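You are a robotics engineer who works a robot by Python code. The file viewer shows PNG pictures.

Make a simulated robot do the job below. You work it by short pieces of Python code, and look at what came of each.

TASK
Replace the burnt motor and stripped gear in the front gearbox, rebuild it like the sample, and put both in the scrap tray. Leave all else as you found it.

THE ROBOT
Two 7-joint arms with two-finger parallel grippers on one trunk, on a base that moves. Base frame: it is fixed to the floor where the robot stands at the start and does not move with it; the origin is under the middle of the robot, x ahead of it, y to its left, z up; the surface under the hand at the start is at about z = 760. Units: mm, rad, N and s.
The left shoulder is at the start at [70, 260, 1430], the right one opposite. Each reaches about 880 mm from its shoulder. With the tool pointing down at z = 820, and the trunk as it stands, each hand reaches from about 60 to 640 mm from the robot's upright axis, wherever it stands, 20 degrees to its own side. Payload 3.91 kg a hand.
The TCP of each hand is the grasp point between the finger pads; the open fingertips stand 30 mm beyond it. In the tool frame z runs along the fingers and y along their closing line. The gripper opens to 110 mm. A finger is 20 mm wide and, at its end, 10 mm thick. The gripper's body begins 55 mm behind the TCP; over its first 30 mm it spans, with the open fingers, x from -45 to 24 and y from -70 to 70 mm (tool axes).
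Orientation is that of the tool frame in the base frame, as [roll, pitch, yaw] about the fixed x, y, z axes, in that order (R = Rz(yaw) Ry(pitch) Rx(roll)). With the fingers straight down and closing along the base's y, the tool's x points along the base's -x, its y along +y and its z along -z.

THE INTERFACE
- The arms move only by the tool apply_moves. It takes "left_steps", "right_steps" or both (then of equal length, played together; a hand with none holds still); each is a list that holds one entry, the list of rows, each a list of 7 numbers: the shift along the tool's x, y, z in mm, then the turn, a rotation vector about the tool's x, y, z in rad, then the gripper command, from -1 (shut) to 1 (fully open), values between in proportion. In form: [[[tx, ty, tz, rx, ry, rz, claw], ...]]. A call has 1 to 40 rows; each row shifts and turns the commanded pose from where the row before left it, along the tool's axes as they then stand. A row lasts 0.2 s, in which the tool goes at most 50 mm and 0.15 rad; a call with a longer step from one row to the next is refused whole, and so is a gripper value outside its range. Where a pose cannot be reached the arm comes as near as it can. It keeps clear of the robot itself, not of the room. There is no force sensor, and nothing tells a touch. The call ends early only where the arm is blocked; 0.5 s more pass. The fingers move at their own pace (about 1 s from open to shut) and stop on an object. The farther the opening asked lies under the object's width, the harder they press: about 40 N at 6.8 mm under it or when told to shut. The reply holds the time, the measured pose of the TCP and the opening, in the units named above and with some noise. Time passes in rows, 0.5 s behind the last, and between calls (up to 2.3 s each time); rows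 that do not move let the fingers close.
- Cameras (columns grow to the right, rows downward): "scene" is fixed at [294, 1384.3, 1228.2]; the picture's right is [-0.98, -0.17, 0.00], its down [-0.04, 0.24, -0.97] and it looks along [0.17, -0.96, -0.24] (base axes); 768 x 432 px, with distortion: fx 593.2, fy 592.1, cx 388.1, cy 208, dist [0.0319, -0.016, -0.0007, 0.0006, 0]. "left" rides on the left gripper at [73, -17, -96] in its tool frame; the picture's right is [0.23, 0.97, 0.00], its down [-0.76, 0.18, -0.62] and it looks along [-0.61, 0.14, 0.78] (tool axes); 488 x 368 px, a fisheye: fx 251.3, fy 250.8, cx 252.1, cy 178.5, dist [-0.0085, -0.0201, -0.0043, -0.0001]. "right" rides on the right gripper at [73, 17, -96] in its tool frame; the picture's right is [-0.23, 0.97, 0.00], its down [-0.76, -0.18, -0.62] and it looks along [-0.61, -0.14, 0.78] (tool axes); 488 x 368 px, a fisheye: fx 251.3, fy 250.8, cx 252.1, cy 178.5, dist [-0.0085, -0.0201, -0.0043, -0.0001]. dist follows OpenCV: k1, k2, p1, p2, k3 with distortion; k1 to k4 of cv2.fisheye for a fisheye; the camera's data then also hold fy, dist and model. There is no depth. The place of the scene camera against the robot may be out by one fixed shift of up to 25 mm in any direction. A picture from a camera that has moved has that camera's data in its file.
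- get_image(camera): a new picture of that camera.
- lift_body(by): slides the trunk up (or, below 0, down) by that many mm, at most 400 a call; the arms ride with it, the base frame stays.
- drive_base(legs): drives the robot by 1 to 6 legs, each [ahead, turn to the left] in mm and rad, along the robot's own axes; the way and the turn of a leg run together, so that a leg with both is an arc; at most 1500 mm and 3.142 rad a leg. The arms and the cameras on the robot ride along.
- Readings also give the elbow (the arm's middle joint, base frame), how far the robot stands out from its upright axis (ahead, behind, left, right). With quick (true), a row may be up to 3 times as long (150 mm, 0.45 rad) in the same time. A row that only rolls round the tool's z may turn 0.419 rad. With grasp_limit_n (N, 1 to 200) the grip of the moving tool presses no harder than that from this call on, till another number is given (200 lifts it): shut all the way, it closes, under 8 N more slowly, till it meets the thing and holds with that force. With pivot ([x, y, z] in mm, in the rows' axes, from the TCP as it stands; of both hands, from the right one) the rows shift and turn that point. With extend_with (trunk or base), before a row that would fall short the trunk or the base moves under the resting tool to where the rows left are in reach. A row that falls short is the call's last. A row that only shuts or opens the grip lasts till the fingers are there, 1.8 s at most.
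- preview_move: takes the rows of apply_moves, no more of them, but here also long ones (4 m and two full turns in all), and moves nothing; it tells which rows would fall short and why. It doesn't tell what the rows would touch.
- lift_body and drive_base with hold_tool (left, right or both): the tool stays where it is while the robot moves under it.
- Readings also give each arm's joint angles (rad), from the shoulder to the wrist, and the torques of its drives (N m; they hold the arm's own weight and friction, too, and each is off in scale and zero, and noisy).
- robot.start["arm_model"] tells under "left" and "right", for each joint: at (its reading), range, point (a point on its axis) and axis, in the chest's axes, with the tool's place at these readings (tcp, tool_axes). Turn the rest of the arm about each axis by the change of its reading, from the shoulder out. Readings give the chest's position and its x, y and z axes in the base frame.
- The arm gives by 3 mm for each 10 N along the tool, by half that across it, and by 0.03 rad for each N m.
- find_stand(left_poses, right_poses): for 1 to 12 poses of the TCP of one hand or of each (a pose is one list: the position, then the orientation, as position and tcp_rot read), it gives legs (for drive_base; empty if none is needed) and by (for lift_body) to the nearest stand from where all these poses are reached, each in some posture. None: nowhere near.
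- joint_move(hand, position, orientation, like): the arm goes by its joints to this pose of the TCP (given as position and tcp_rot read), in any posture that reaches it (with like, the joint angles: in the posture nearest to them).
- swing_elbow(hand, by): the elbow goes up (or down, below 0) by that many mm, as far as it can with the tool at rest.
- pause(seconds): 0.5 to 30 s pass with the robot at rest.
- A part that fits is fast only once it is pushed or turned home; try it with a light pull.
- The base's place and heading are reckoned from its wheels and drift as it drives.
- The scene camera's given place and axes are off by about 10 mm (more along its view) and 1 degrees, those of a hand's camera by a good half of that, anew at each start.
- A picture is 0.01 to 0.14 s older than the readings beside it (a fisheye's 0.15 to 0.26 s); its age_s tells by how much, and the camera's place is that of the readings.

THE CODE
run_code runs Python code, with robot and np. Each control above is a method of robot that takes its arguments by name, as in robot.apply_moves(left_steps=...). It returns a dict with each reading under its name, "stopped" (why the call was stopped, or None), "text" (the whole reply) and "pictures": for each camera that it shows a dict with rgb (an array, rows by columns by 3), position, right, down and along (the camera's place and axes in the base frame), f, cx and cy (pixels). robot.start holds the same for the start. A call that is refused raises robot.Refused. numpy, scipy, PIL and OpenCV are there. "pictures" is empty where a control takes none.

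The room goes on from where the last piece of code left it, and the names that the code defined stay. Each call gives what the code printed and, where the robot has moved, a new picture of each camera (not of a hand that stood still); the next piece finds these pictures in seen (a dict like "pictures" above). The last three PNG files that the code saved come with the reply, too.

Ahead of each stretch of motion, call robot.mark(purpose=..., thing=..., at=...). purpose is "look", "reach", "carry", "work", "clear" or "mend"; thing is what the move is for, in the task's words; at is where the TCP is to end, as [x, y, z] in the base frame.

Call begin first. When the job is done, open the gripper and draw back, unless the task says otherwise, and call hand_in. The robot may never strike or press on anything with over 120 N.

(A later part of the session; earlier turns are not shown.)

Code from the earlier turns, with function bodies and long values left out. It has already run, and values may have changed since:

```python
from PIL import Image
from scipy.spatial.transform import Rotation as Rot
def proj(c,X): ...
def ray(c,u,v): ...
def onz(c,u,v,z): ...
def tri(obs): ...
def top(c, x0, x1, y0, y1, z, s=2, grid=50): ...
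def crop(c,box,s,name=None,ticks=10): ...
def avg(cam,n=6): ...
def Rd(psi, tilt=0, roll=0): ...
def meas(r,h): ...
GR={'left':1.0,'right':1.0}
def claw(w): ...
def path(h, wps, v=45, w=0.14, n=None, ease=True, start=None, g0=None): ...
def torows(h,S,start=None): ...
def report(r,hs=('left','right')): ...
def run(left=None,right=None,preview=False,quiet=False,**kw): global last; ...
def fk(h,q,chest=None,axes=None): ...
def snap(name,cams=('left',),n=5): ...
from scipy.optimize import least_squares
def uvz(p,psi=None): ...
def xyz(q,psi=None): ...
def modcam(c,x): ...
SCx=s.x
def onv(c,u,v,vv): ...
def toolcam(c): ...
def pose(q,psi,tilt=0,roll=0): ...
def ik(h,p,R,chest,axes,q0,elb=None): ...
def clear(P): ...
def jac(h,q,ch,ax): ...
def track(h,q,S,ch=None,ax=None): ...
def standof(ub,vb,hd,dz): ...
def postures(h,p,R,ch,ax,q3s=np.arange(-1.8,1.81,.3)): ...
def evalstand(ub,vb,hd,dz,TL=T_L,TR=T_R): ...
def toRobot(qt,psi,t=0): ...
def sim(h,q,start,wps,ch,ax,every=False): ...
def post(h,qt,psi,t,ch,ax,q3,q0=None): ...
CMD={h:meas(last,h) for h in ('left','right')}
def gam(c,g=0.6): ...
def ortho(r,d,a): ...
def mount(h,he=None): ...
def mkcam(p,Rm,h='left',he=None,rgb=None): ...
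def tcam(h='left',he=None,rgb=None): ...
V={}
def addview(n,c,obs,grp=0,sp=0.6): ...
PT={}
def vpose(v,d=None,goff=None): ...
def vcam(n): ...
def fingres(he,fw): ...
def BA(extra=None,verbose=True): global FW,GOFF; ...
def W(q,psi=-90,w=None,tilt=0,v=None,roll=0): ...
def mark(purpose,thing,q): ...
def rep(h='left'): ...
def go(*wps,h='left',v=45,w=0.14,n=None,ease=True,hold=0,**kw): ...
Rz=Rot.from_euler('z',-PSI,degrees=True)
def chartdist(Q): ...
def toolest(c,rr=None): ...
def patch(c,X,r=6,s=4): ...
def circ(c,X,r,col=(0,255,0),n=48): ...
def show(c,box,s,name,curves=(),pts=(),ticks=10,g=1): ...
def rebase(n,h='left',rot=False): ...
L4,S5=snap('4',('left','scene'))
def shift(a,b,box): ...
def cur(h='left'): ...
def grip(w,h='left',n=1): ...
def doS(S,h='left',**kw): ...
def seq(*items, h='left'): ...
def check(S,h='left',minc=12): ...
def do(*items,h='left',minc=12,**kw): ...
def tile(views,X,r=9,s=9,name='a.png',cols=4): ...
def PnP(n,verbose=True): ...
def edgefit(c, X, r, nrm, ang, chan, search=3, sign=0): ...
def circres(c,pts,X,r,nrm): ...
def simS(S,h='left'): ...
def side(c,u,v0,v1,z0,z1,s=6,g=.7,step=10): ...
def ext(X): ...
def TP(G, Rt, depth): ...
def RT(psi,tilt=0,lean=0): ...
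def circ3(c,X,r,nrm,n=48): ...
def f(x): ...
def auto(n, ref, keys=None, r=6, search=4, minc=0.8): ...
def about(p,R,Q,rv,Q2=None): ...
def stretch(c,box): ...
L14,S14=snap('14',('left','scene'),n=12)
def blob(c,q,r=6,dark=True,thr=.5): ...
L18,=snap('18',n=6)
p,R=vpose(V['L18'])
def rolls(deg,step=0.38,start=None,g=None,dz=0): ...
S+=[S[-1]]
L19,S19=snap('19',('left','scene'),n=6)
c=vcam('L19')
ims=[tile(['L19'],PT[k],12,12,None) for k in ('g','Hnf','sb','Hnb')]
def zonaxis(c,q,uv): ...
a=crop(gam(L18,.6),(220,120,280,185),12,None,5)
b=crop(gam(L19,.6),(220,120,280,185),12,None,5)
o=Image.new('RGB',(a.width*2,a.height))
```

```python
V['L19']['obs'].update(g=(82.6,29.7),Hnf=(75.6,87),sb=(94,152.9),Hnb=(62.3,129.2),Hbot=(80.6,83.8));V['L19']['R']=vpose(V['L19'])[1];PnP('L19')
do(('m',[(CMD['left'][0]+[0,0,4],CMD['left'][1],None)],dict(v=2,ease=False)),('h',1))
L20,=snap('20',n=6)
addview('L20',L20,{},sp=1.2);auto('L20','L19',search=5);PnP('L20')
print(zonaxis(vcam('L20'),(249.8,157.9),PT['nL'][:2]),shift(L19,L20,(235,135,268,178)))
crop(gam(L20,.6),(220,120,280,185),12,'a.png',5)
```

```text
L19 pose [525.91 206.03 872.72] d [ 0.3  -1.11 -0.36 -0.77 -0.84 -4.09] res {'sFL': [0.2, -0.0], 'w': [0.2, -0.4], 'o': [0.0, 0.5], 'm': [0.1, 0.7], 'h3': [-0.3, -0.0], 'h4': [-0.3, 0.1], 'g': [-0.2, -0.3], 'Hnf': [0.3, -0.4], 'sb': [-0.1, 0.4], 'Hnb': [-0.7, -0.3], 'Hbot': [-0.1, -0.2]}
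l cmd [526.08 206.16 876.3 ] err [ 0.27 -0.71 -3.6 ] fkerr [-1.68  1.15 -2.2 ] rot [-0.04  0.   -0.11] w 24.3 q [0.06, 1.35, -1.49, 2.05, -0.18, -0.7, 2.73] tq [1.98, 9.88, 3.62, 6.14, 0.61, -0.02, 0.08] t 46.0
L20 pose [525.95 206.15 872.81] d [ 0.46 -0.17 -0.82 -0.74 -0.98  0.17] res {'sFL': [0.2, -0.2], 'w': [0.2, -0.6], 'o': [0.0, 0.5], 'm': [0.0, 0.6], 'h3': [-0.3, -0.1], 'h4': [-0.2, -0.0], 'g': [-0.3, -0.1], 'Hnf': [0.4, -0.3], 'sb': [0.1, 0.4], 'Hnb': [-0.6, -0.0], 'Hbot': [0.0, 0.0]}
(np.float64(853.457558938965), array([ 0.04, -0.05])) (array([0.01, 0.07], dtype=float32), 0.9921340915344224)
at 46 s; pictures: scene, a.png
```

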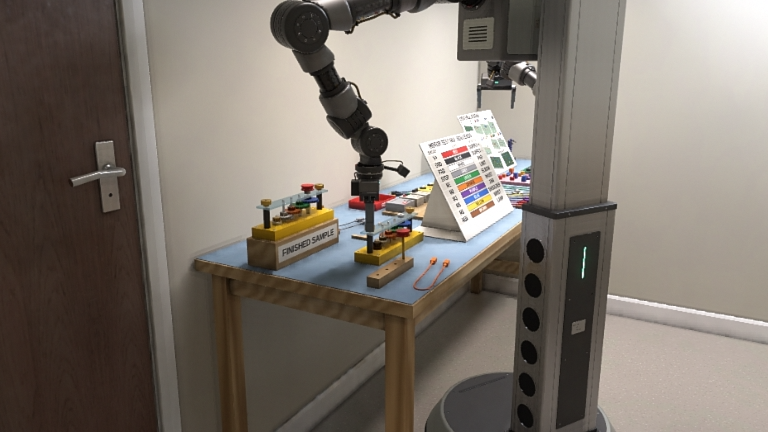

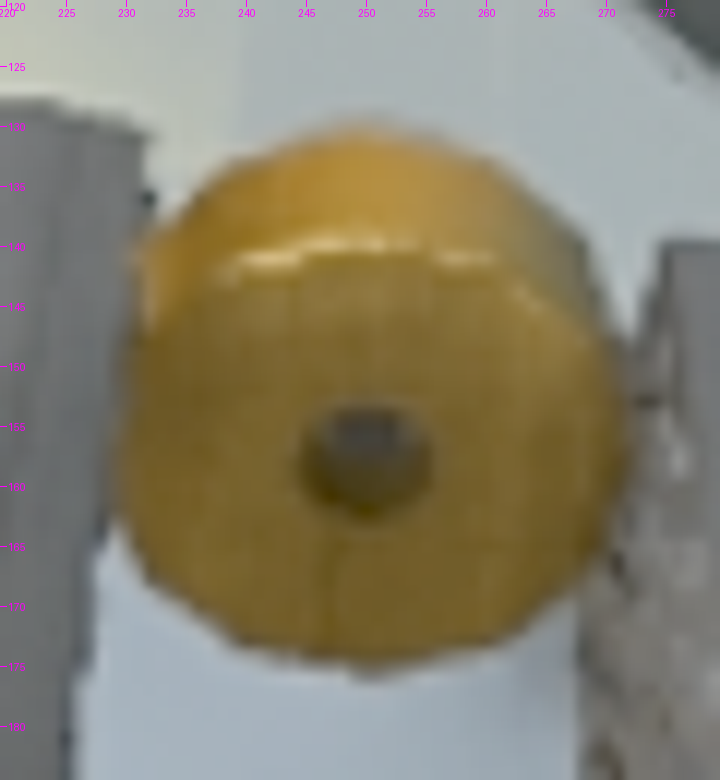

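```python
def rolls(deg,step=0.41,start=None,g=None,dz=0,first=0.14,lastw=0.14):
    # a roll about the upright axis; dz is taken in the first, short row
    p,R=start or CMD['left'];g=GR['left'] if g is None else g;A=abs(np.radians(deg));sg=np.sign(deg)
    n=int(np.ceil((A-first-lastw)/step));t=np.cumsum([first]+[(A-first-lastw)/n]*n+[lastw])
    return [(p+[0,0,dz],R*Rot.from_rotvec([0,0,-sg*x]),g) for x in t]
def stroke(deg,zgrip,bias,wopen=34):
    p,R=CMD['left'];p0=np.r_[p[:2],zgrip]
    S=[(p0,R,GR['left'])] if abs(p[2]-zgrip)>.5 else []
    S+=[(p0,R,claw(wopen))];S+=rolls(-deg,start=(p0,R),g=claw(wopen));S+=[(*S[-1][:2],-1)]
    S+=rolls(deg,start=S[-1][:2],g=-1,dz=bias);S+=[S[-1]]
    return S
def nutstate(n,ref,uv,keys=None):
    c,=snap(n,n=5);addview('L'+n,c,{},sp=1.5);V['L'+n]['R']=vpose(V[ref])[1];auto('L'+n,ref,keys,search=6);p,R=PnP('L'+n,False)
    sh,cc=shift(V[ref]['c'],c,(235,135,268,178));print('tool',p,'n obs',len(V['L'+n]['obs']),'nut shift px',sh,round(cc,2))
    return c,sh
mark('work','left thumb nut',(*PT['nL'][:2],876))
S=stroke(315,873,3);print(len(S));check(S);doS(S)
L21,sh=nutstate('21','L20',PT['nL'][:2]);print(zonaxis(vcam('L21'),np.array((249.8,157.9))+sh,PT['nL'][:2]))
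crop(gam(L21,.6),(220,120,280,185),12,'a.png',5)
```

```text
34
l cmd [526.08 206.16 876.  ] err [ 0.66 -0.59 -3.3 ] fkerr [-0.23  1.01 -2.95] rot [-0.13 -0.05  0.13] w 24.6 q [0.09, 1.35, -1.53, 2.05, -0.18, -0.7, 2.74] tq [1.73, 10.87, 3.78, 6.58, 0.79, -0.18, 0.15] t 53.8
tool [526.23 206.3  872.61] n obs 10 nut shift px [0.21 0.32] 0.93
(np.float64(854.0464245818098), array([ 0.01, -0.01]))
at 54 s; pictures: scene, a.png
```

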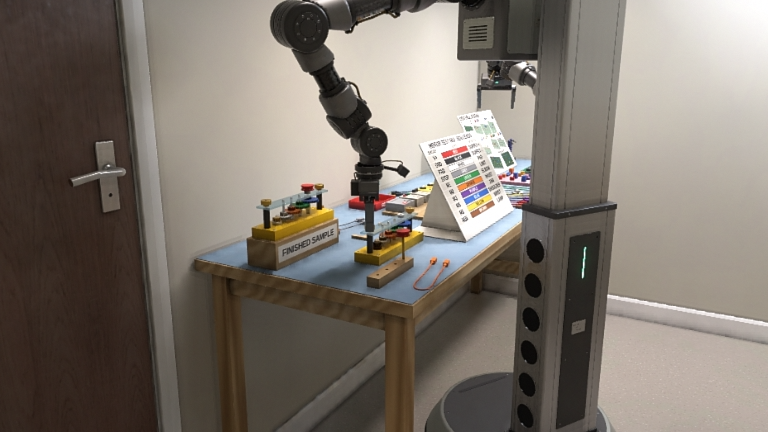

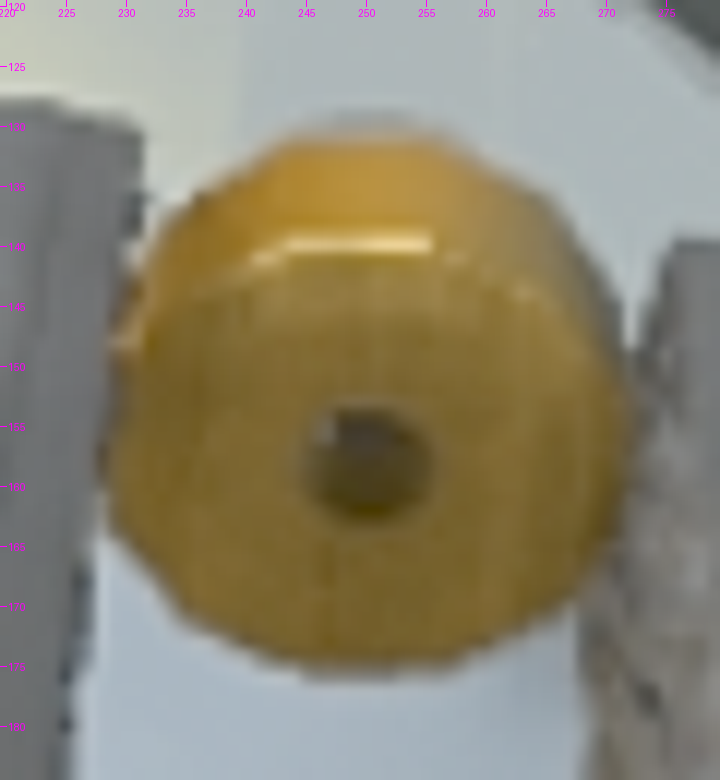

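```python
nstL=2;zn=854.0;ref='L21';hp=np.array((250.0,158.2))
for k in range(3):
    zg=zn+19.6
    S=stroke(315,zg,3.5);check(S);doS(S);nstL+=1
    c_,sh=nutstate(f'21_{k}','L21',PT['nL'][:2]);zn=zonaxis(vcam(f'L21_{k}'),hp+sh,PT['nL'][:2])[0]
    lag=cur()[2]-vpose(V[f'L21_{k}'])[0][2];print('stroke',nstL,'nut z',zn,'lag',lag)
    if lag<1.5: break
crop(gam(c_,.6),(220,120,280,185),12,'a.png',5)
```

```text
l cmd [526.08 206.16 877.1 ] err [ 0.18 -0.74 -4.5 ] fkerr [-0.97  0.74 -4.53] rot [-0.44  0.05  0.32] w 24.2 q [0.09, 1.35, -1.53, 2.05, -0.17, -0.69, 2.74] tq [0.65, 11.1, 2.23, 5.96, 0.23, -0.44, 0.05] t 61.8
tool [525.69 205.91 872.51] n obs 10 nut shift px [-0.41  1.65] 0.91
stroke 3 nut z 854.6048662253814 lag 4.585952770174686
l cmd [526.08 206.16 877.7 ] err [-0.08 -0.92 -4.8 ] fkerr [-1.99  0.25 -4.32] rot [-0.3   0.29  0.35] w 24.8 q [0.09, 1.35, -1.53, 2.05, -0.18, -0.69, 2.74] tq [2.14, 12.06, 4.21, 6.49, 0.87, -0.38, 0.13] t 69.5
tool [525.39 205.85 872.86] n obs 10 nut shift px [-0.56  2.59] 0.97
stroke 4 nut z 855.4978858288341 lag 4.841171472756173
l cmd [526.08 206.16 878.6 ] err [ 1.07 -0.56 -0.9 ] fkerr [-1.82  0.96 -1.61] rot [-0.11  0.18  0.29] w 24.0 q [0.15, 1.35, -1.6, 2.06, -0.17, -0.7, 2.75] tq [0.33, 9.76, 1.72, 5.46, 0.32, -0.02, 0.03] t 77.5
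tool [526.59 206.12 876.81] n obs 10 nut shift px [-0.41  1.58] 0.93
stroke 5 nut z 860.0440339529117 lag 1.7858099833831602
at 78 s; pictures: scene, left, a.png
```

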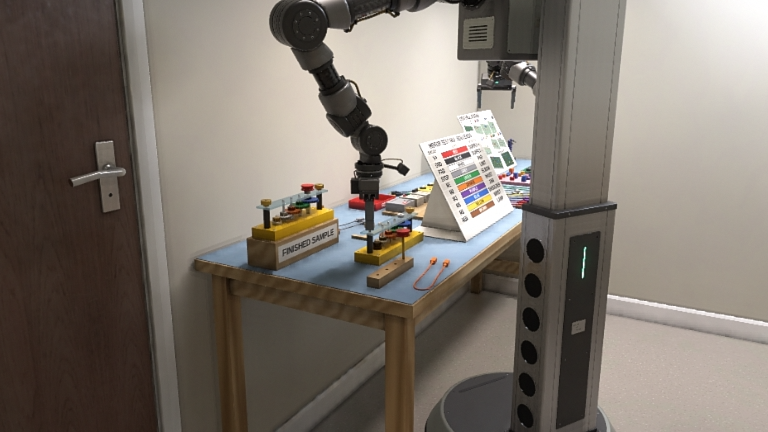

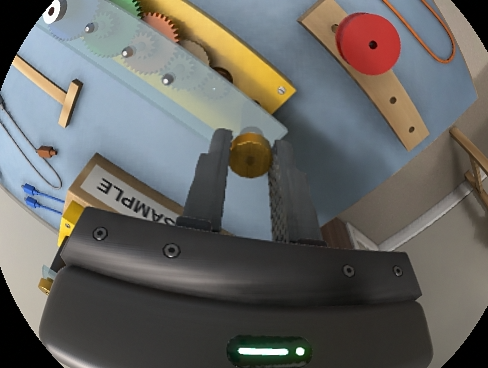

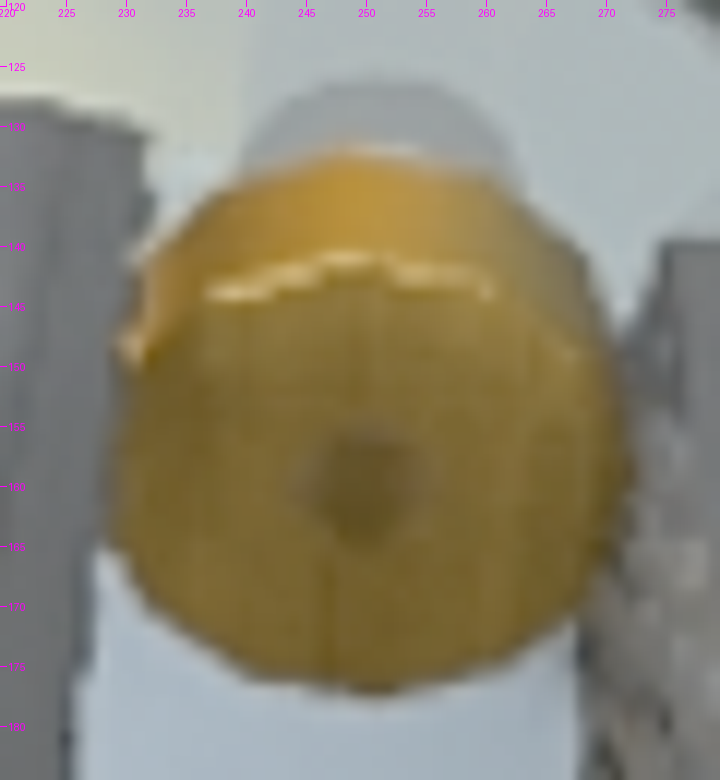

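```python
NL_ref=V['L21_2'];Rn=CMD['left'][1];a=cur()
PARK={}
mark('carry','left thumb nut',(540,285,791))
do(('m',[(xyz(a+[0,0,18]),Rn,None)],dict(v=9,ease=False)),('h',1),('m',[(xyz([536,262,893]),Rn,None),(xyz([540,285,850]),Rn,None),(xyz([540,285,803]),Rn,None)],dict(v=35)),('m',[(xyz([540,285,791]),Rn,None)],dict(v=5,ease=False)),('h',1))
L22,S22=snap('22',('left','scene'),n=5)
addview('L22',L22,{},sp=1.5)
show(vcam('L22'),(20,0,420,240),3.6,'a.png',[circ(vcam('L22'),[540,285,775],12.5)],PT,g=.8);crop(S22,(335,215,400,275),14,'b.png',5)
```

```text
l cmd [540. 285. 791.] err [ 1.18 -0.7   1.5 ] fkerr [-1.57  1.31  0.27] rot [-0.03 -0.08  0.17] w 24.0 q [0.04, 1.24, -1.61, 1.63, -0.0, -0.39, 2.65] tq [-2.07, 9.24, -0.36, 2.35, -0.08, -0.01, -0.09] t 80.2
at 80 s; pictures: scene, left, a.png, b.png
```

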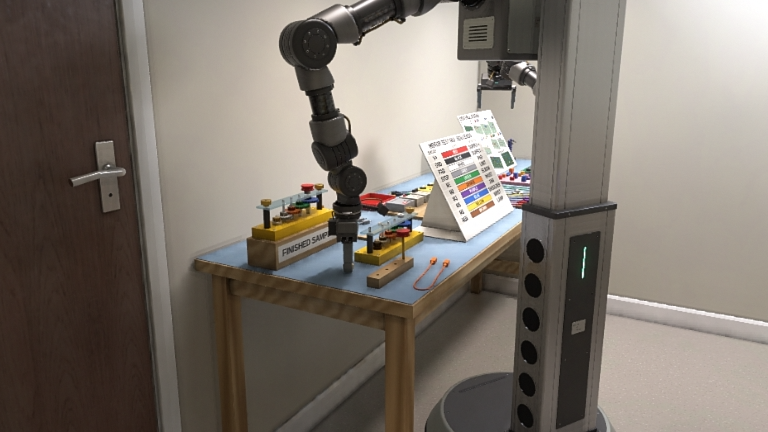

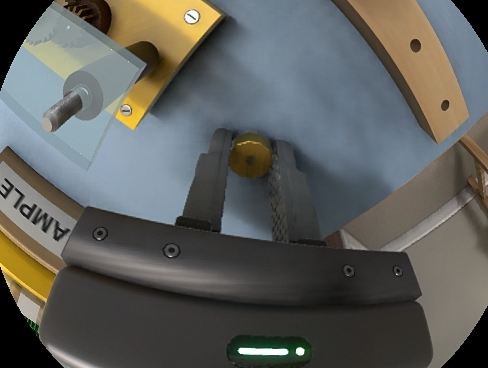

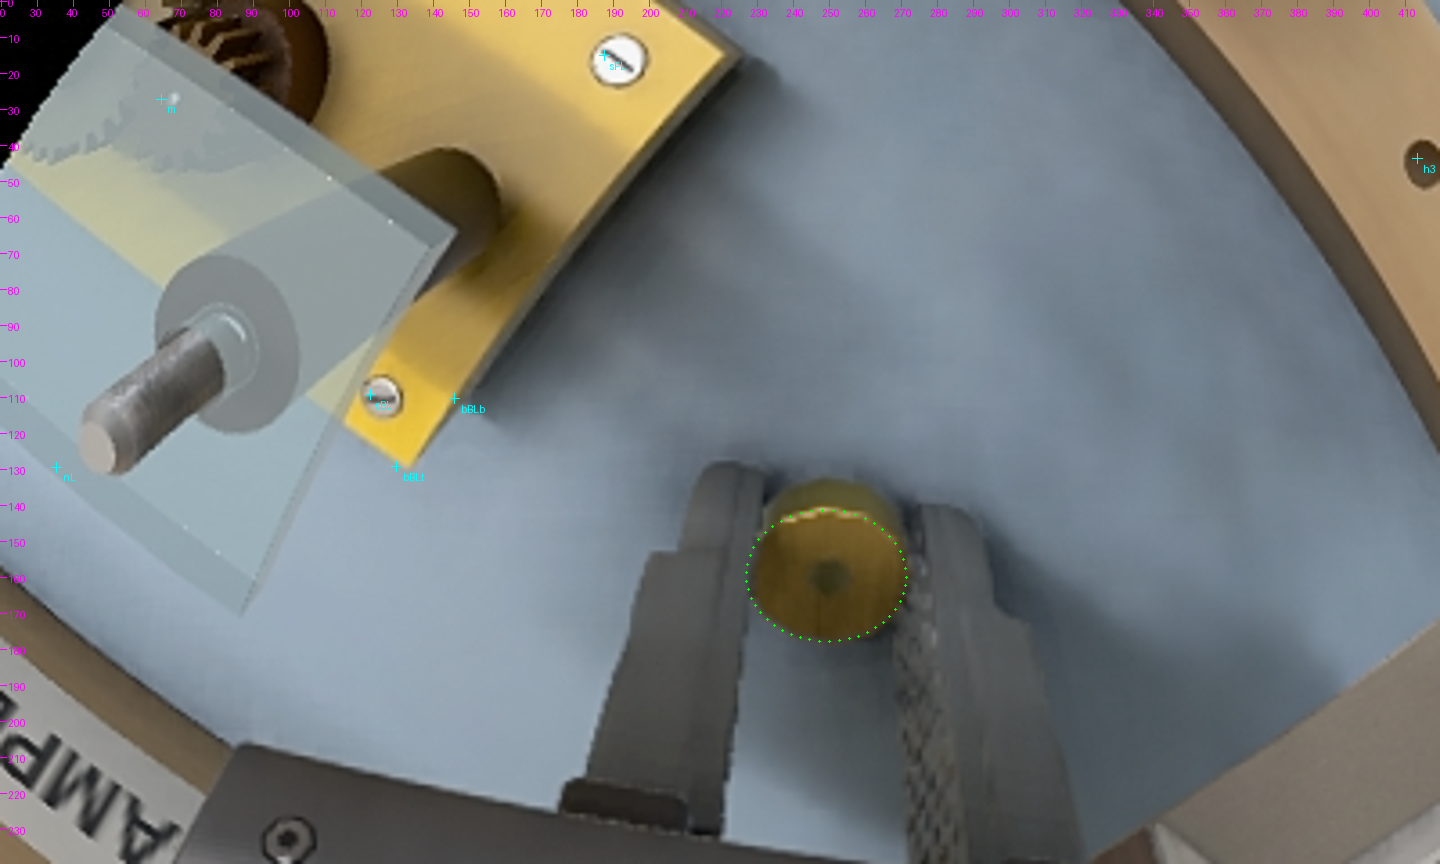

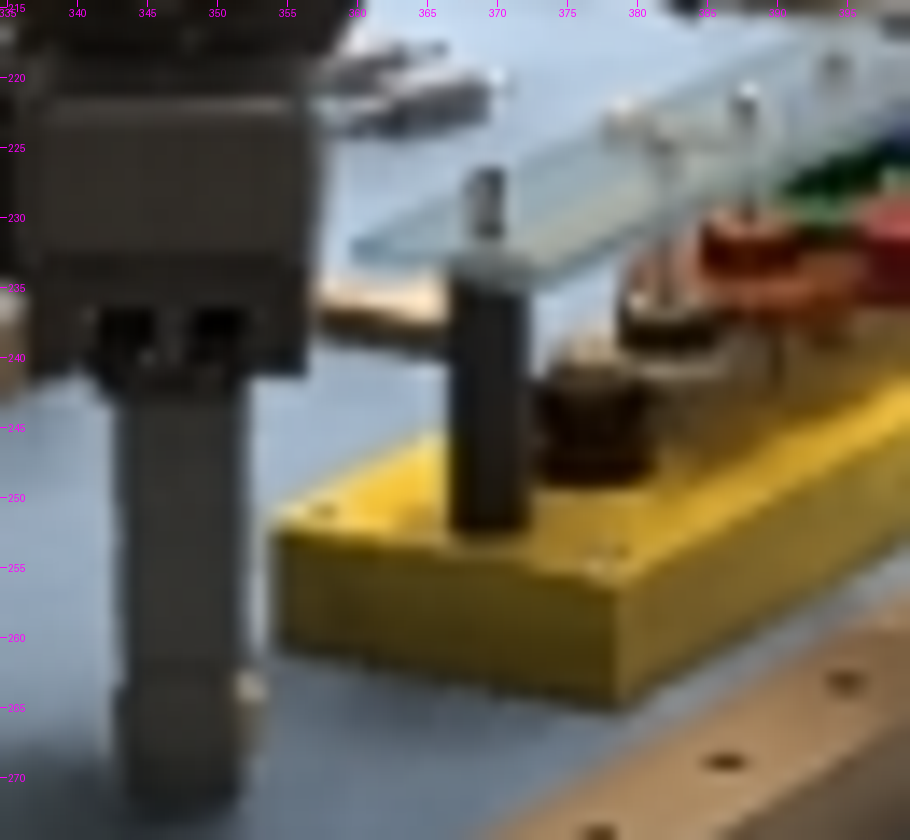

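```python
c=vcam('L22')
V['L22']['obs']=dict(sFL=(191.3,16.2),sBL=(125.3,109.8),bBLt=(133,129.3),m=(68,26.7),h3=blob(c,(415,45),9),h4=blob(c,(445,104.5),8))
p,R=PnP('L22');print(zonaxis(vcam('L22'),(46.8,124),PT['nL'][:2]))
def gripclear(p,Rm,w=40):
    # least distance from gripper body and camera to the chart
    body=[[x,y,z] for x in (-24,24) for y in np.linspace(-52,52,7) for z in (-55,-75,-95)]+[[-45,y,z] for y in (-22,0,22) for z in (-60,-95)]
    cam=[[x,-17+y,z] for x in (55,75,98) for y in (-20,0,15) for z in (-85,-105,-125)]
    return [float(chartdist(p+np.array(B)@Rm.T).min().round(0)) for B in (body,cam)]
nR=PT['nR']
for psi in range(-290,41,15): print(psi,gripclear(np.r_[nR[:2],874],Rd(psi).as_matrix()),end='; ')
a=cur()
S=seq(('g',40),('m',[(xyz(a+[0,0,40]),Rn,None,30),W((545,275,905),-20,40),W((535,190,905),-130,40),W((nR[0],60,905),-225,38),W((nR[0],nR[1],900),-240,36,v=35)],dict(v=45,w=.33)),('m',[W((nR[0],nR[1],872.5),-240,36)],dict(v=12,ease=False)),('h',1))
print();simS(S)
```

```text
L22 pose [540.3  283.85 792.18] d [ 0.65 -1.57  0.51 -0.41  0.11 -0.25] res {'sFL': [0.1, -0.4], 'sBL': [0.3, -0.3], 'bBLt': [-0.0, 0.1], 'm': [-0.4, 0.2], 'h3': [-0.2, 0.1], 'h4': [-0.1, 0.1]}
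(np.float64(850.2556735006409), array([-0.02, -0.04]))
-290 [39.0, 1.0]; -275 [36.0, 1.0]; -260 [26.0, 17.0]; -245 [15.0, 30.0]; -230 [7.0, 43.0]; -215 [13.0, 55.0]; -200 [18.0, 67.0]; -185 [9.0, 78.0]; -170 [9.0, 88.0]; -155 [20.0, 97.0]; -140 [13.0, 104.0]; -125 [17.0, 110.0]; -110 [18.0, 113.0]; -95 [16.0, 114.0]; -80 [14.0, 107.0]; -65 [15.0, 96.0]; -50 [7.0, 82.0]; -35 [13.0, 68.0]; -20 [18.0, 52.0]; -5 [9.0, 36.0]; 10 [9.0, 20.0]; 25 [22.0, 4.0]; 40 [30.0, 1.0]; 
tcp [540. 285. 791.] cam [479. 230. 891.] [0.04, 1.24, -1.6, 1.63, -0.01, -0.39, 2.65] j5 [ 555.  310. 1053.] elb [ 584.  361. 1280.] 0.0 308
tcp [540. 285. 806.] cam [479. 230. 906.] [0.04, 1.28, -1.6, 1.68, -0.02, -0.4, 2.65] j5 [ 556.  311. 1067.] elb [ 586.  366. 1293.] 0.0 308
tcp [540. 284. 835.] cam [477. 233. 935.] [0.05, 1.35, -1.61, 1.79, -0.02, -0.44, 2.6] j5 [ 558.  312. 1096.] elb [ 590.  374. 1319.] 0.1 306
tcp [542. 281. 863.] cam [465. 252. 963.] [0.08, 1.42, -1.62, 1.89, -0.04, -0.47, 2.28] j5 [ 561.  310. 1122.] elb [ 595.  380. 1343.] 0.0 304
tcp [544. 277. 891.] cam [462. 275. 991.] [0.11, 1.48, -1.63, 1.98, -0.06, -0.49, 1.96] j5 [ 564.  308. 1149.] elb [ 597.  384. 1368.] 0.0 302
tcp [544. 268. 905.] cam [ 466.  292. 1005.] [0.13, 1.51, -1.62, 2.04, -0.09, -0.52, 1.65] j5 [ 566.  300. 1162.] elb [ 597.  386. 1378.] 0.0 293
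tcp [542. 253. 905.] cam [ 476.  301. 1005.] [0.15, 1.49, -1.62, 2.06, -0.12, -0.57, 1.34] j5 [ 566.  288. 1160.] elb [ 599.  384. 1371.] 0.0 279
tcp [541. 239. 905.] cam [ 494.  306. 1005.] [0.17, 1.47, -1.61, 2.09, -0.16, -0.61, 1.04] j5 [ 567.  275. 1159.] elb [ 600.  381. 1364.] 0.0 264
tcp [539. 224. 905.] cam [ 516.  303. 1005.] [0.19, 1.45, -1.61, 2.11, -0.19, -0.65, 0.74] j5 [ 568.  261. 1157.] elb [ 602.  378. 1357.] 0.0 250
tcp [537. 210. 905.] cam [ 541.  292. 1005.] [0.21, 1.43, -1.6, 2.13, -0.23, -0.69, 0.45] j5 [ 569.  248. 1155.] elb [ 604.  375. 1348.] 0.0 235
tcp [536. 195. 905.] cam [ 565.  272. 1005.] [0.24, 1.4, -1.6, 2.15, -0.28, -0.73, 0.16] j5 [ 570.  234. 1153.] elb [ 607.  370. 1339.] 0.0 221
tcp [534. 174. 905.] cam [ 586.  237. 1005.] [0.28, 1.36, -1.6, 2.18, -0.36, -0.79, -0.1] j5 [ 574.  212. 1150.] elb [ 612.  362. 1325.] 0.0 199
tcp [532. 148. 905.] cam [ 602.  191. 1005.] [0.33, 1.3, -1.59, 2.2, -0.48, -0.85, -0.32] j5 [ 578.  184. 1146.] elb [ 619.  350. 1306.] 0.0 174
tcp [530. 123. 905.] cam [ 610.  141. 1005.] [0.39, 1.23, -1.6, 2.22, -0.61, -0.9, -0.51] j5 [ 583.  153. 1143.] elb [ 628.  333. 1287.] 0.0 148
tcp [529.  97. 905.] cam [ 610.   88. 1005.] [0.46, 1.15, -1.61, 2.23, -0.76, -0.93, -0.68] j5 [ 587.  119. 1141.] elb [ 639.  310. 1266.] 0.0 122
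tcp [527.  71. 905.] cam [ 601.   37. 1005.] [0.52, 1.06, -1.63, 2.24, -0.92, -0.96, -0.83] j5 [ 589.   83. 1140.] elb [ 652.  281. 1247.] 0.0 97
tcp [526.  40. 904.] cam [ 592.   -9. 1004.] [0.6, 0.94, -1.66, 2.23, -1.08, -0.96, -0.84] j5 [ 590.   39. 1138.] elb [ 666.  242. 1226.] 0.0 66
tcp [526.   6. 901.] cam [ 585.  -51. 1001.] [0.66, 0.82, -1.68, 2.2, -1.22, -0.95, -0.78] j5 [ 588.   -7. 1137.] elb [ 678.  197. 1208.] 0.0 32
tcp [526. -11. 900.] cam [ 581.  -72. 1000.] [0.69, 0.76, -1.69, 2.18, -1.28, -0.93, -0.77] j5 [ 586.  -29. 1136.] elb [ 682.  175. 1201.] 0.0 15
tcp [526. -11. 891.] cam [581. -72. 991.] [0.67, 0.76, -1.68, 2.15, -1.22, -0.94, -0.83] j5 [ 587.  -25. 1127.] elb [ 678.  179. 1198.] 0.0 14
tcp [526. -11. 882.] cam [581. -72. 982.] [0.64, 0.77, -1.67, 2.11, -1.17, -0.94, -0.9] j5 [ 588.  -21. 1117.] elb [ 673.  183. 1195.] 0.0 14
tcp [526. -11. 872.] cam [581. -72. 972.] [0.62, 0.77, -1.67, 2.08, -1.12, -0.94, -0.97] j5 [ 589.  -17. 1108.] elb [ 669.  186. 1193.] 0.0 14
tcp [526. -11. 872.] cam [581. -72. 972.] [0.62, 0.77, -1.67, 2.08, -1.12, -0.94, -0.97] j5 [ 589.  -17. 1108.] elb [ 669.  186. 1193.] 0.0 14
at 80 s; pictures: none, as the robot has not moved
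```

```python
A=np.array([381,-70,760.]);B=np.array([535,-70,1028.]);line=A+np.linspace(0,1,40)[:,None]*(B-A)
for n,fn in (('L13','a.png'),('L14','b.png')):
    c=vcam(n);show(c,(290,30,488,330),4,fn,[proj(c,line)],g=.6)
c=vcam('L4');show(c,(80,140,180,230),9,'c.png',[proj(c,line)],g=.7)
```

```text
at 80 s; pictures: a.png, b.png, c.png
```

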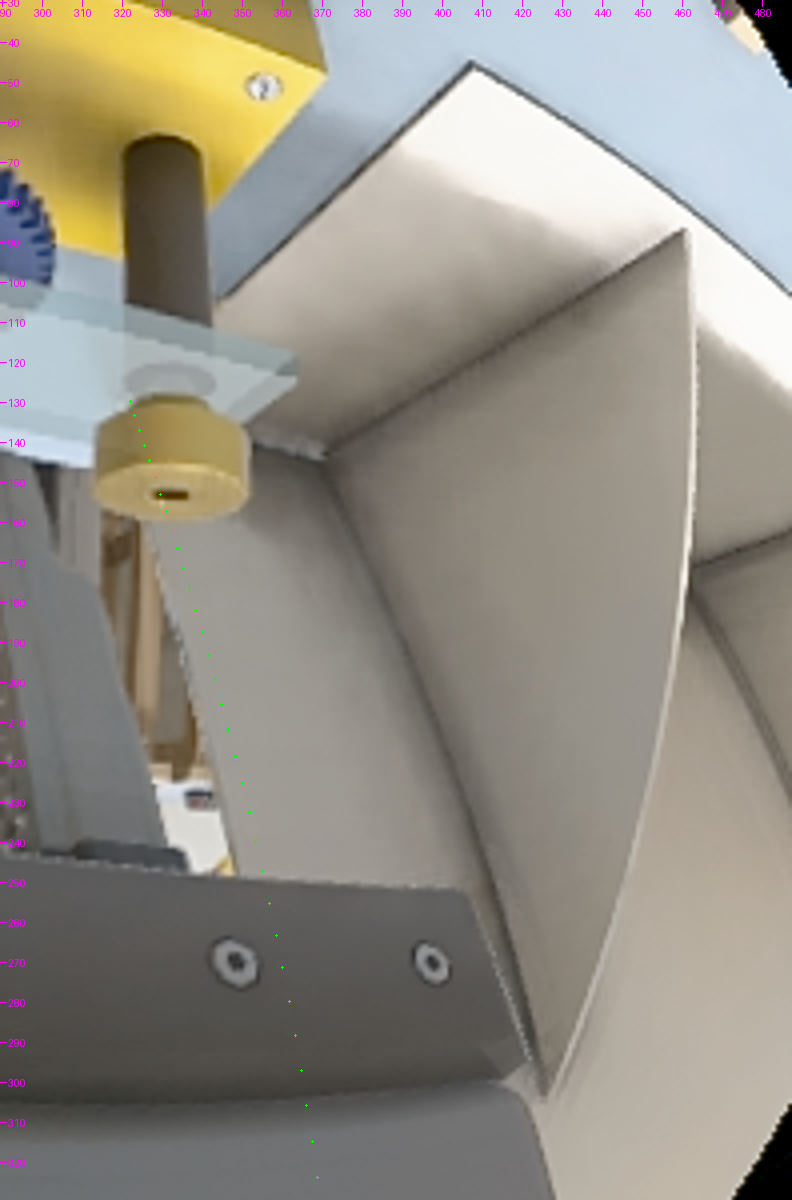

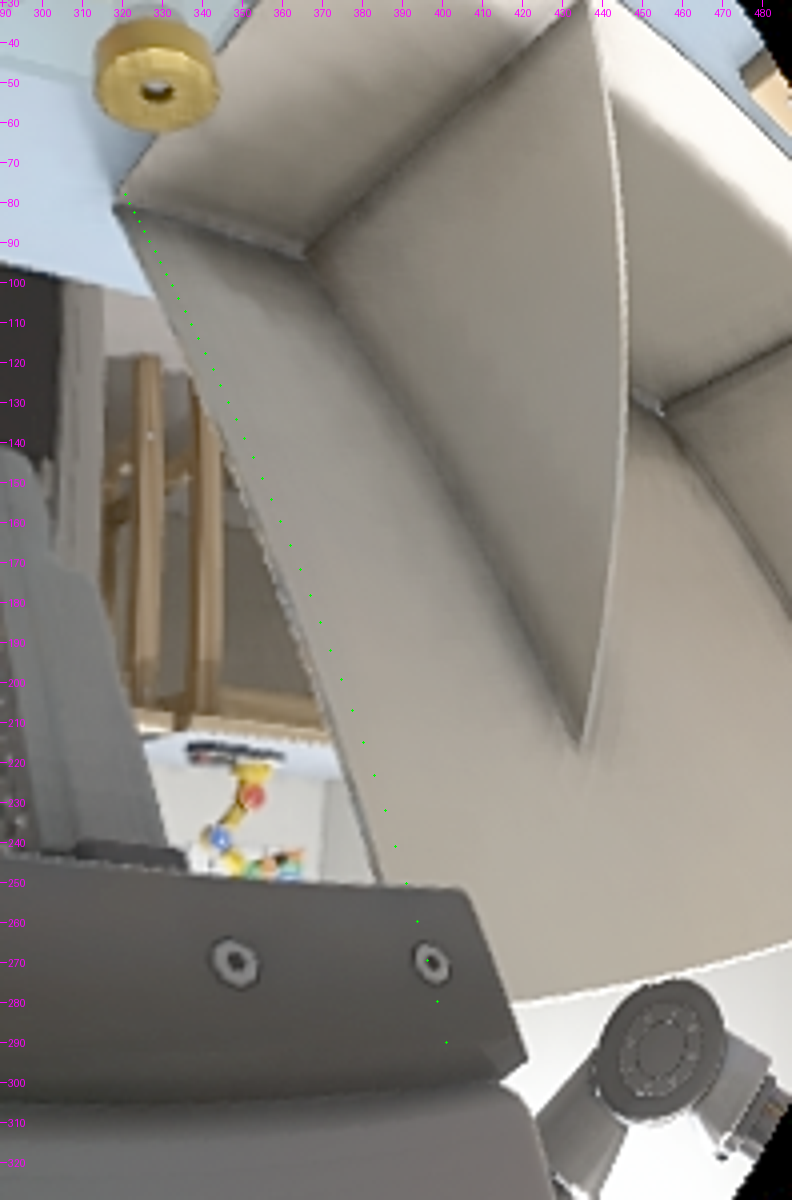

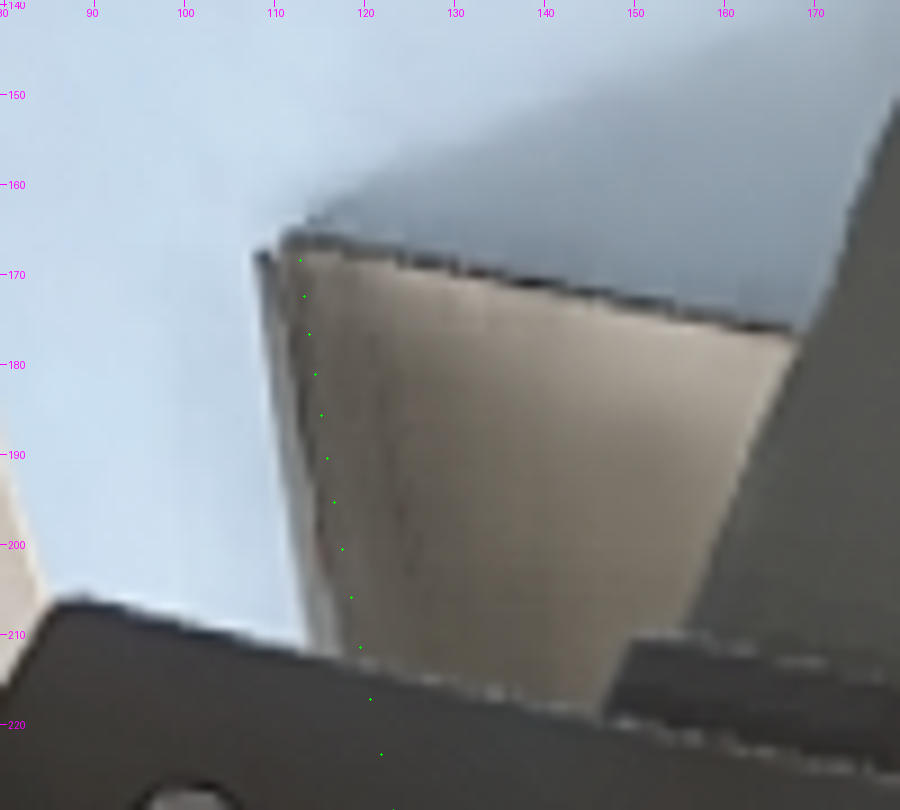

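```python
EP=[('L13',[(326.5,165),(333.5,186),(341.5,215),(348.3,247)]),('L14',[(318,80.5),(335,117),(353,158),(368.5,201),(384.5,249)]),('L4',[(110,168),(113.3,190),(117.5,211)])]
def f(x):
    A=np.array([x[0],x[1],760]);d=np.array([x[2],0,1.]);out=[]
    for n,L in EP:
        for q in L:
            o,w=ray(vcam(n),*q);nn=np.cross(w,d);out.append((A-o)@nn/np.linalg.norm(nn))
    return np.array(out)
s=least_squares(f,[381,-68,.57]);print(s.x,s.fun);cx_=s.x
for q in [(418,279.5),(487,264.5)]:
    o,w=ray(vcam('L14'),*q);nn=np.array([1,0,-cx_[2]]);print('top edge',o+w*((np.array([cx_[0],0,760])-o)@nn)/(w@nn))
def chartdist(Q):
    a=np.array([cx_[0]-1,760.]);b=np.array([cx_[0]-1+cx_[2]*(CT-760),CT]);d=b-a
    t=np.clip(((Q[:,[0,2]]-a)@d)/(d@d),0,1);e=Q[:,[0,2]]-(a+t[:,None]*d)
    dv=np.maximum(0,np.maximum(Q[:,1]-cx_[1],-521-Q[:,1]))
    return np.sqrt((e**2).sum(1)+dv**2)
CT=1032
def gripclear(p,Rm,w=40):
    body=[[x,y,z] for x in np.linspace(-24,24,7) for y in np.linspace(-51,51,21) for z in (-55,-65,-75,-85,-95)]
    box=[[-45,y,z] for y in np.linspace(-22,22,9) for z in (-60,-75,-95)]
    cam=[[x,-17+y,z] for x in (55,75,98) for y in (-20,0,15) for z in (-85,-105,-125)]
    return [float(chartdist(p+np.array(B)@Rm.T).min().round(0)) for B in (body,box,cam)]
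for psi in range(-260,21,10): print(psi,gripclear(np.r_[nR[:2],875],Rd(psi).as_matrix()),end='; ')
# outline of the gripper from the scene pictures
def overlay_scene(Sx,pose_,name,box):
    p,Rm=pose_;c=modcam(Sx,SCx);im=crop(gam(c,.6),box,12,None,5);im.save(name)
crop(gam(S19,.55),(340,110,420,235),9,'a.png',5);crop(gam(S14,.55),(325,70,415,185),9,'b.png',5);crop(gam(S5,.55),(360,100,440,220),9,'c.png',5)
```

```text
[377.57 -63.66   0.59] [-1.23 -0.03  0.44 -0.09  1.13 -0.07  0.13 -0.42  0.27 -0.45 -0.17  0.41]
top edge [ 531.68  -91.01 1022.6 ]
top edge [ 531.65 -227.75 1022.55]
-260 [20.0, 93.0, 18.0]; -250 [12.0, 87.0, 26.0]; -240 [6.0, 80.0, 33.0]; -230 [3.0, 73.0, 41.0]; -220 [6.0, 64.0, 49.0]; -210 [8.0, 56.0, 56.0]; -200 [7.0, 47.0, 64.0]; -190 [5.0, 38.0, 71.0]; -180 [2.0, 30.0, 77.0]; -170 [10.0, 23.0, 84.0]; -160 [16.0, 16.0, 89.0]; -150 [22.0, 11.0, 94.0]; -140 [27.0, 8.0, 99.0]; -130 [31.0, 11.0, 102.0]; -120 [33.0, 13.0, 105.0]; -110 [33.0, 13.0, 107.0]; -100 [32.0, 11.0, 108.0]; -90 [28.0, 8.0, 107.0]; -80 [20.0, 12.0, 101.0]; -70 [12.0, 18.0, 93.0]; -60 [6.0, 26.0, 85.0]; -50 [3.0, 33.0, 76.0]; -40 [6.0, 41.0, 66.0]; -30 [8.0, 48.0, 56.0]; -20 [7.0, 55.0, 46.0]; -10 [5.0, 62.0, 35.0]; 0 [2.0, 69.0, 25.0]; 10 [10.0, 75.0, 15.0]; 20 [16.0, 81.0, 6.0];
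at 80 s; pictures: a.png, b.png, c.png
```

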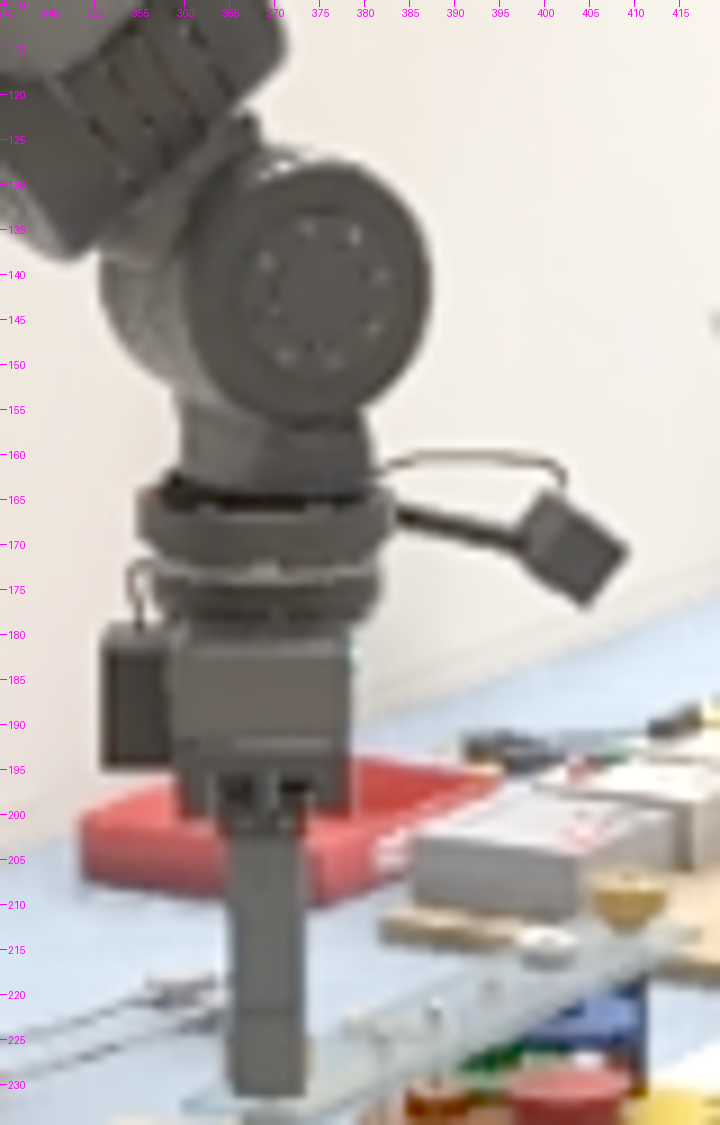

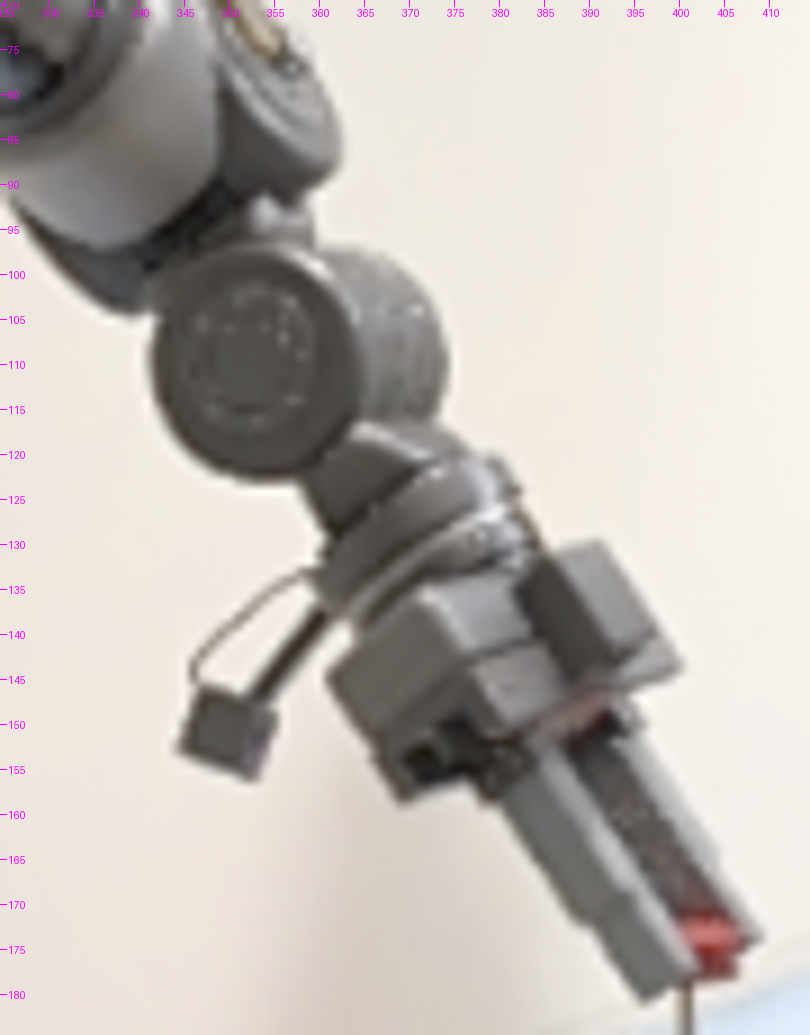

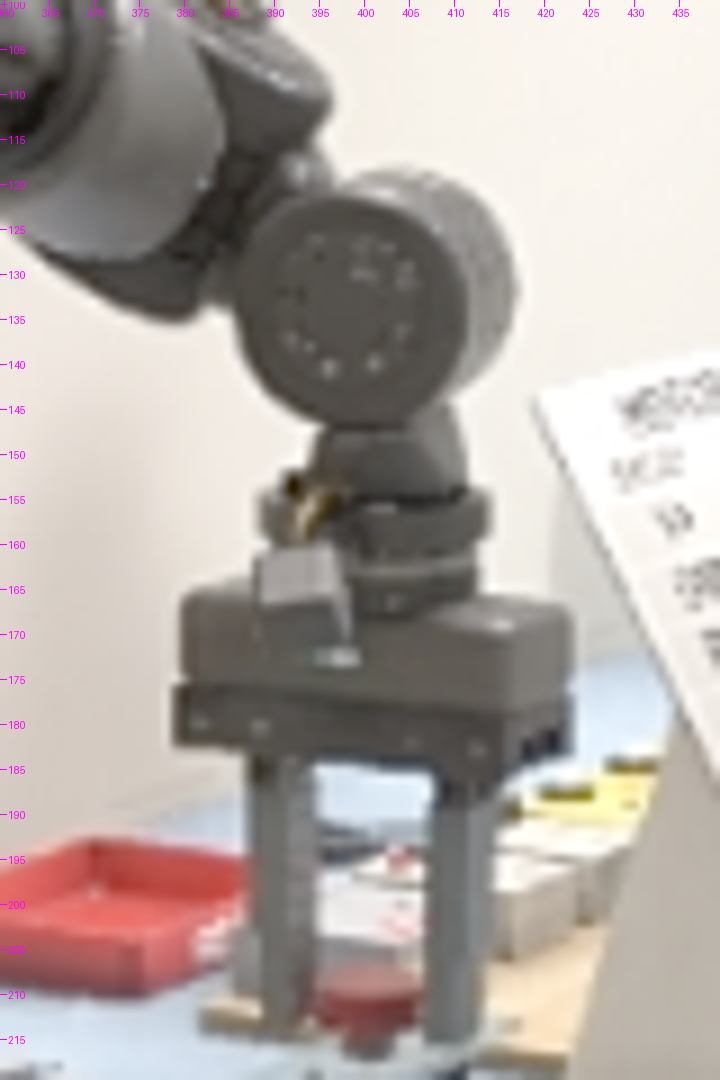

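```python
CT=1024
def gripclear(p,Rm,w=40):
    body=[[x,y,z] for x in np.linspace(-23.5,23.5,13) for y in np.linspace(-55,55,45) for z in np.linspace(-53,-99,10)]
    box=[[x,y,z] for x in (-45,-35) for y in np.linspace(-22,22,15) for z in np.linspace(-60,-99,8)]
    cam=[[x,-17+y,z] for x in (60,80,100) for y in (-20,0,15) for z in (-90,-105,-130)]
    return [float(chartdist(p+np.array(B)@Rm.T).min().round(0)) for B in (body,box,cam)]
for z in (872,877,895):
    print(z,[(psi,gripclear(np.r_[nR[:2],z],Rd(psi).as_matrix())[:2]) for psi in range(-180,-49,10)])
```

```text
872 [(-180, [2.0, 30.0]), (-170, [10.0, 23.0]), (-160, [16.0, 16.0]), (-150, [22.0, 11.0]), (-140, [27.0, 8.0]), (-130, [31.0, 11.0]), (-120, [33.0, 13.0]), (-110, [34.0, 13.0]), (-100, [32.0, 11.0]), (-90, [29.0, 8.0]), (-80, [19.0, 11.0]), (-70, [11.0, 18.0]), (-60, [4.0, 24.0]), (-50, [1.0, 29.0])]
877 [(-180, [0.0, 30.0]), (-170, [7.0, 23.0]), (-160, [14.0, 16.0]), (-150, [20.0, 11.0]), (-140, [25.0, 7.0]), (-130, [29.0, 9.0]), (-120, [32.0, 11.0]), (-110, [33.0, 12.0]), (-100, [32.0, 10.0]), (-90, [29.0, 7.0]), (-80, [19.0, 9.0]), (-70, [11.0, 15.0]), (-60, [4.0, 21.0]), (-50, [1.0, 27.0])]
895 [(-180, [0.0, 30.0]), (-170, [1.0, 23.0]), (-160, [5.0, 16.0]), (-150, [12.0, 11.0]), (-140, [18.0, 7.0]), (-130, [23.0, 4.0]), (-120, [27.0, 6.0]), (-110, [29.0, 8.0]), (-100, [30.0, 9.0]), (-90, [29.0, 7.0]), (-80, [21.0, 4.0]), (-70, [12.0, 7.0]), (-60, [4.0, 14.0]), (-50, [0.0, 19.0])]
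at 80 s; pictures: none, as the robot has not moved
```

```python
V['L22']['obs']['tL']=(46.8,124);PT['tL']=np.r_[PT['nL'][:2],850.2]
PARK['nL']=dict(cmd=(CMD['left'][0].copy(),Rn),true=vpose(V['L22']),view='L22')
def checkg(S,h='left',minc=5):
    m=[min(gripclear(uvz(p),(Rz*R).as_matrix())) for p,R,g in S];print('gripper-chart clearance',min(m))
    if min(m)<minc: print(m);raise RuntimeError('chart')
mark('clear','left thumb nut',cur()+[0,0,40])
do(('g',38),('m',[(xyz(a+[0,0,32]),Rn,None)],dict(v=18,ease=False)))
L23,=snap('23',n=3)
mark('reach','right thumb nut',(nR[0],12,890))
S=seq(('m',[W((542,275,895),10,38),W((535,160,900),-55,38),W((nR[0],12,890),-125,35)],dict(v=45)),('h',1))
check(S);checkg(S);doS(S)
L24,S24=snap('24',('left','scene'),n=6)
addview('L24',L24,{},sp=1.5);c=vcam('L24')
show(c,(100,0,420,250),4.5,'a.png',[circ(c,PT['nR'],12.5)],PT,g=.8);crop(S24,(365,115,455,245),8,'b.png',5);crop(L23,(180,60,330,200),4,'c.png')
```

```text
l cmd [540. 285. 823.] err [-0.42  0.36 -0.3 ] fkerr [-1.8   1.32 -1.18] rot [-0.05 -0.09  0.2 ] w 38.4 q [0.03, 1.32, -1.6, 1.74, -0.01, -0.42, 2.65] tq [-1.18, 10.78, 0.09, 3.03, 0.22, 0.04, -0.05] t 81.8
gripper-chart clearance 27.0
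l cmd [526.31  12.   890.  ] err [ 2.6 -3.7  0.9] fkerr [ 0.91 -2.46  0.32] rot [-0.26  0.13 -0.09] w 35.4 q [0.62, 0.84, -1.66, 2.16, -1.13, -0.95, 1.04] tq [9.69, 2.92, 4.33, 6.53, -0.01, -0.11, 0.12] t 86.3
at 86 s; pictures: scene, left, a.png, b.png, c.png
```

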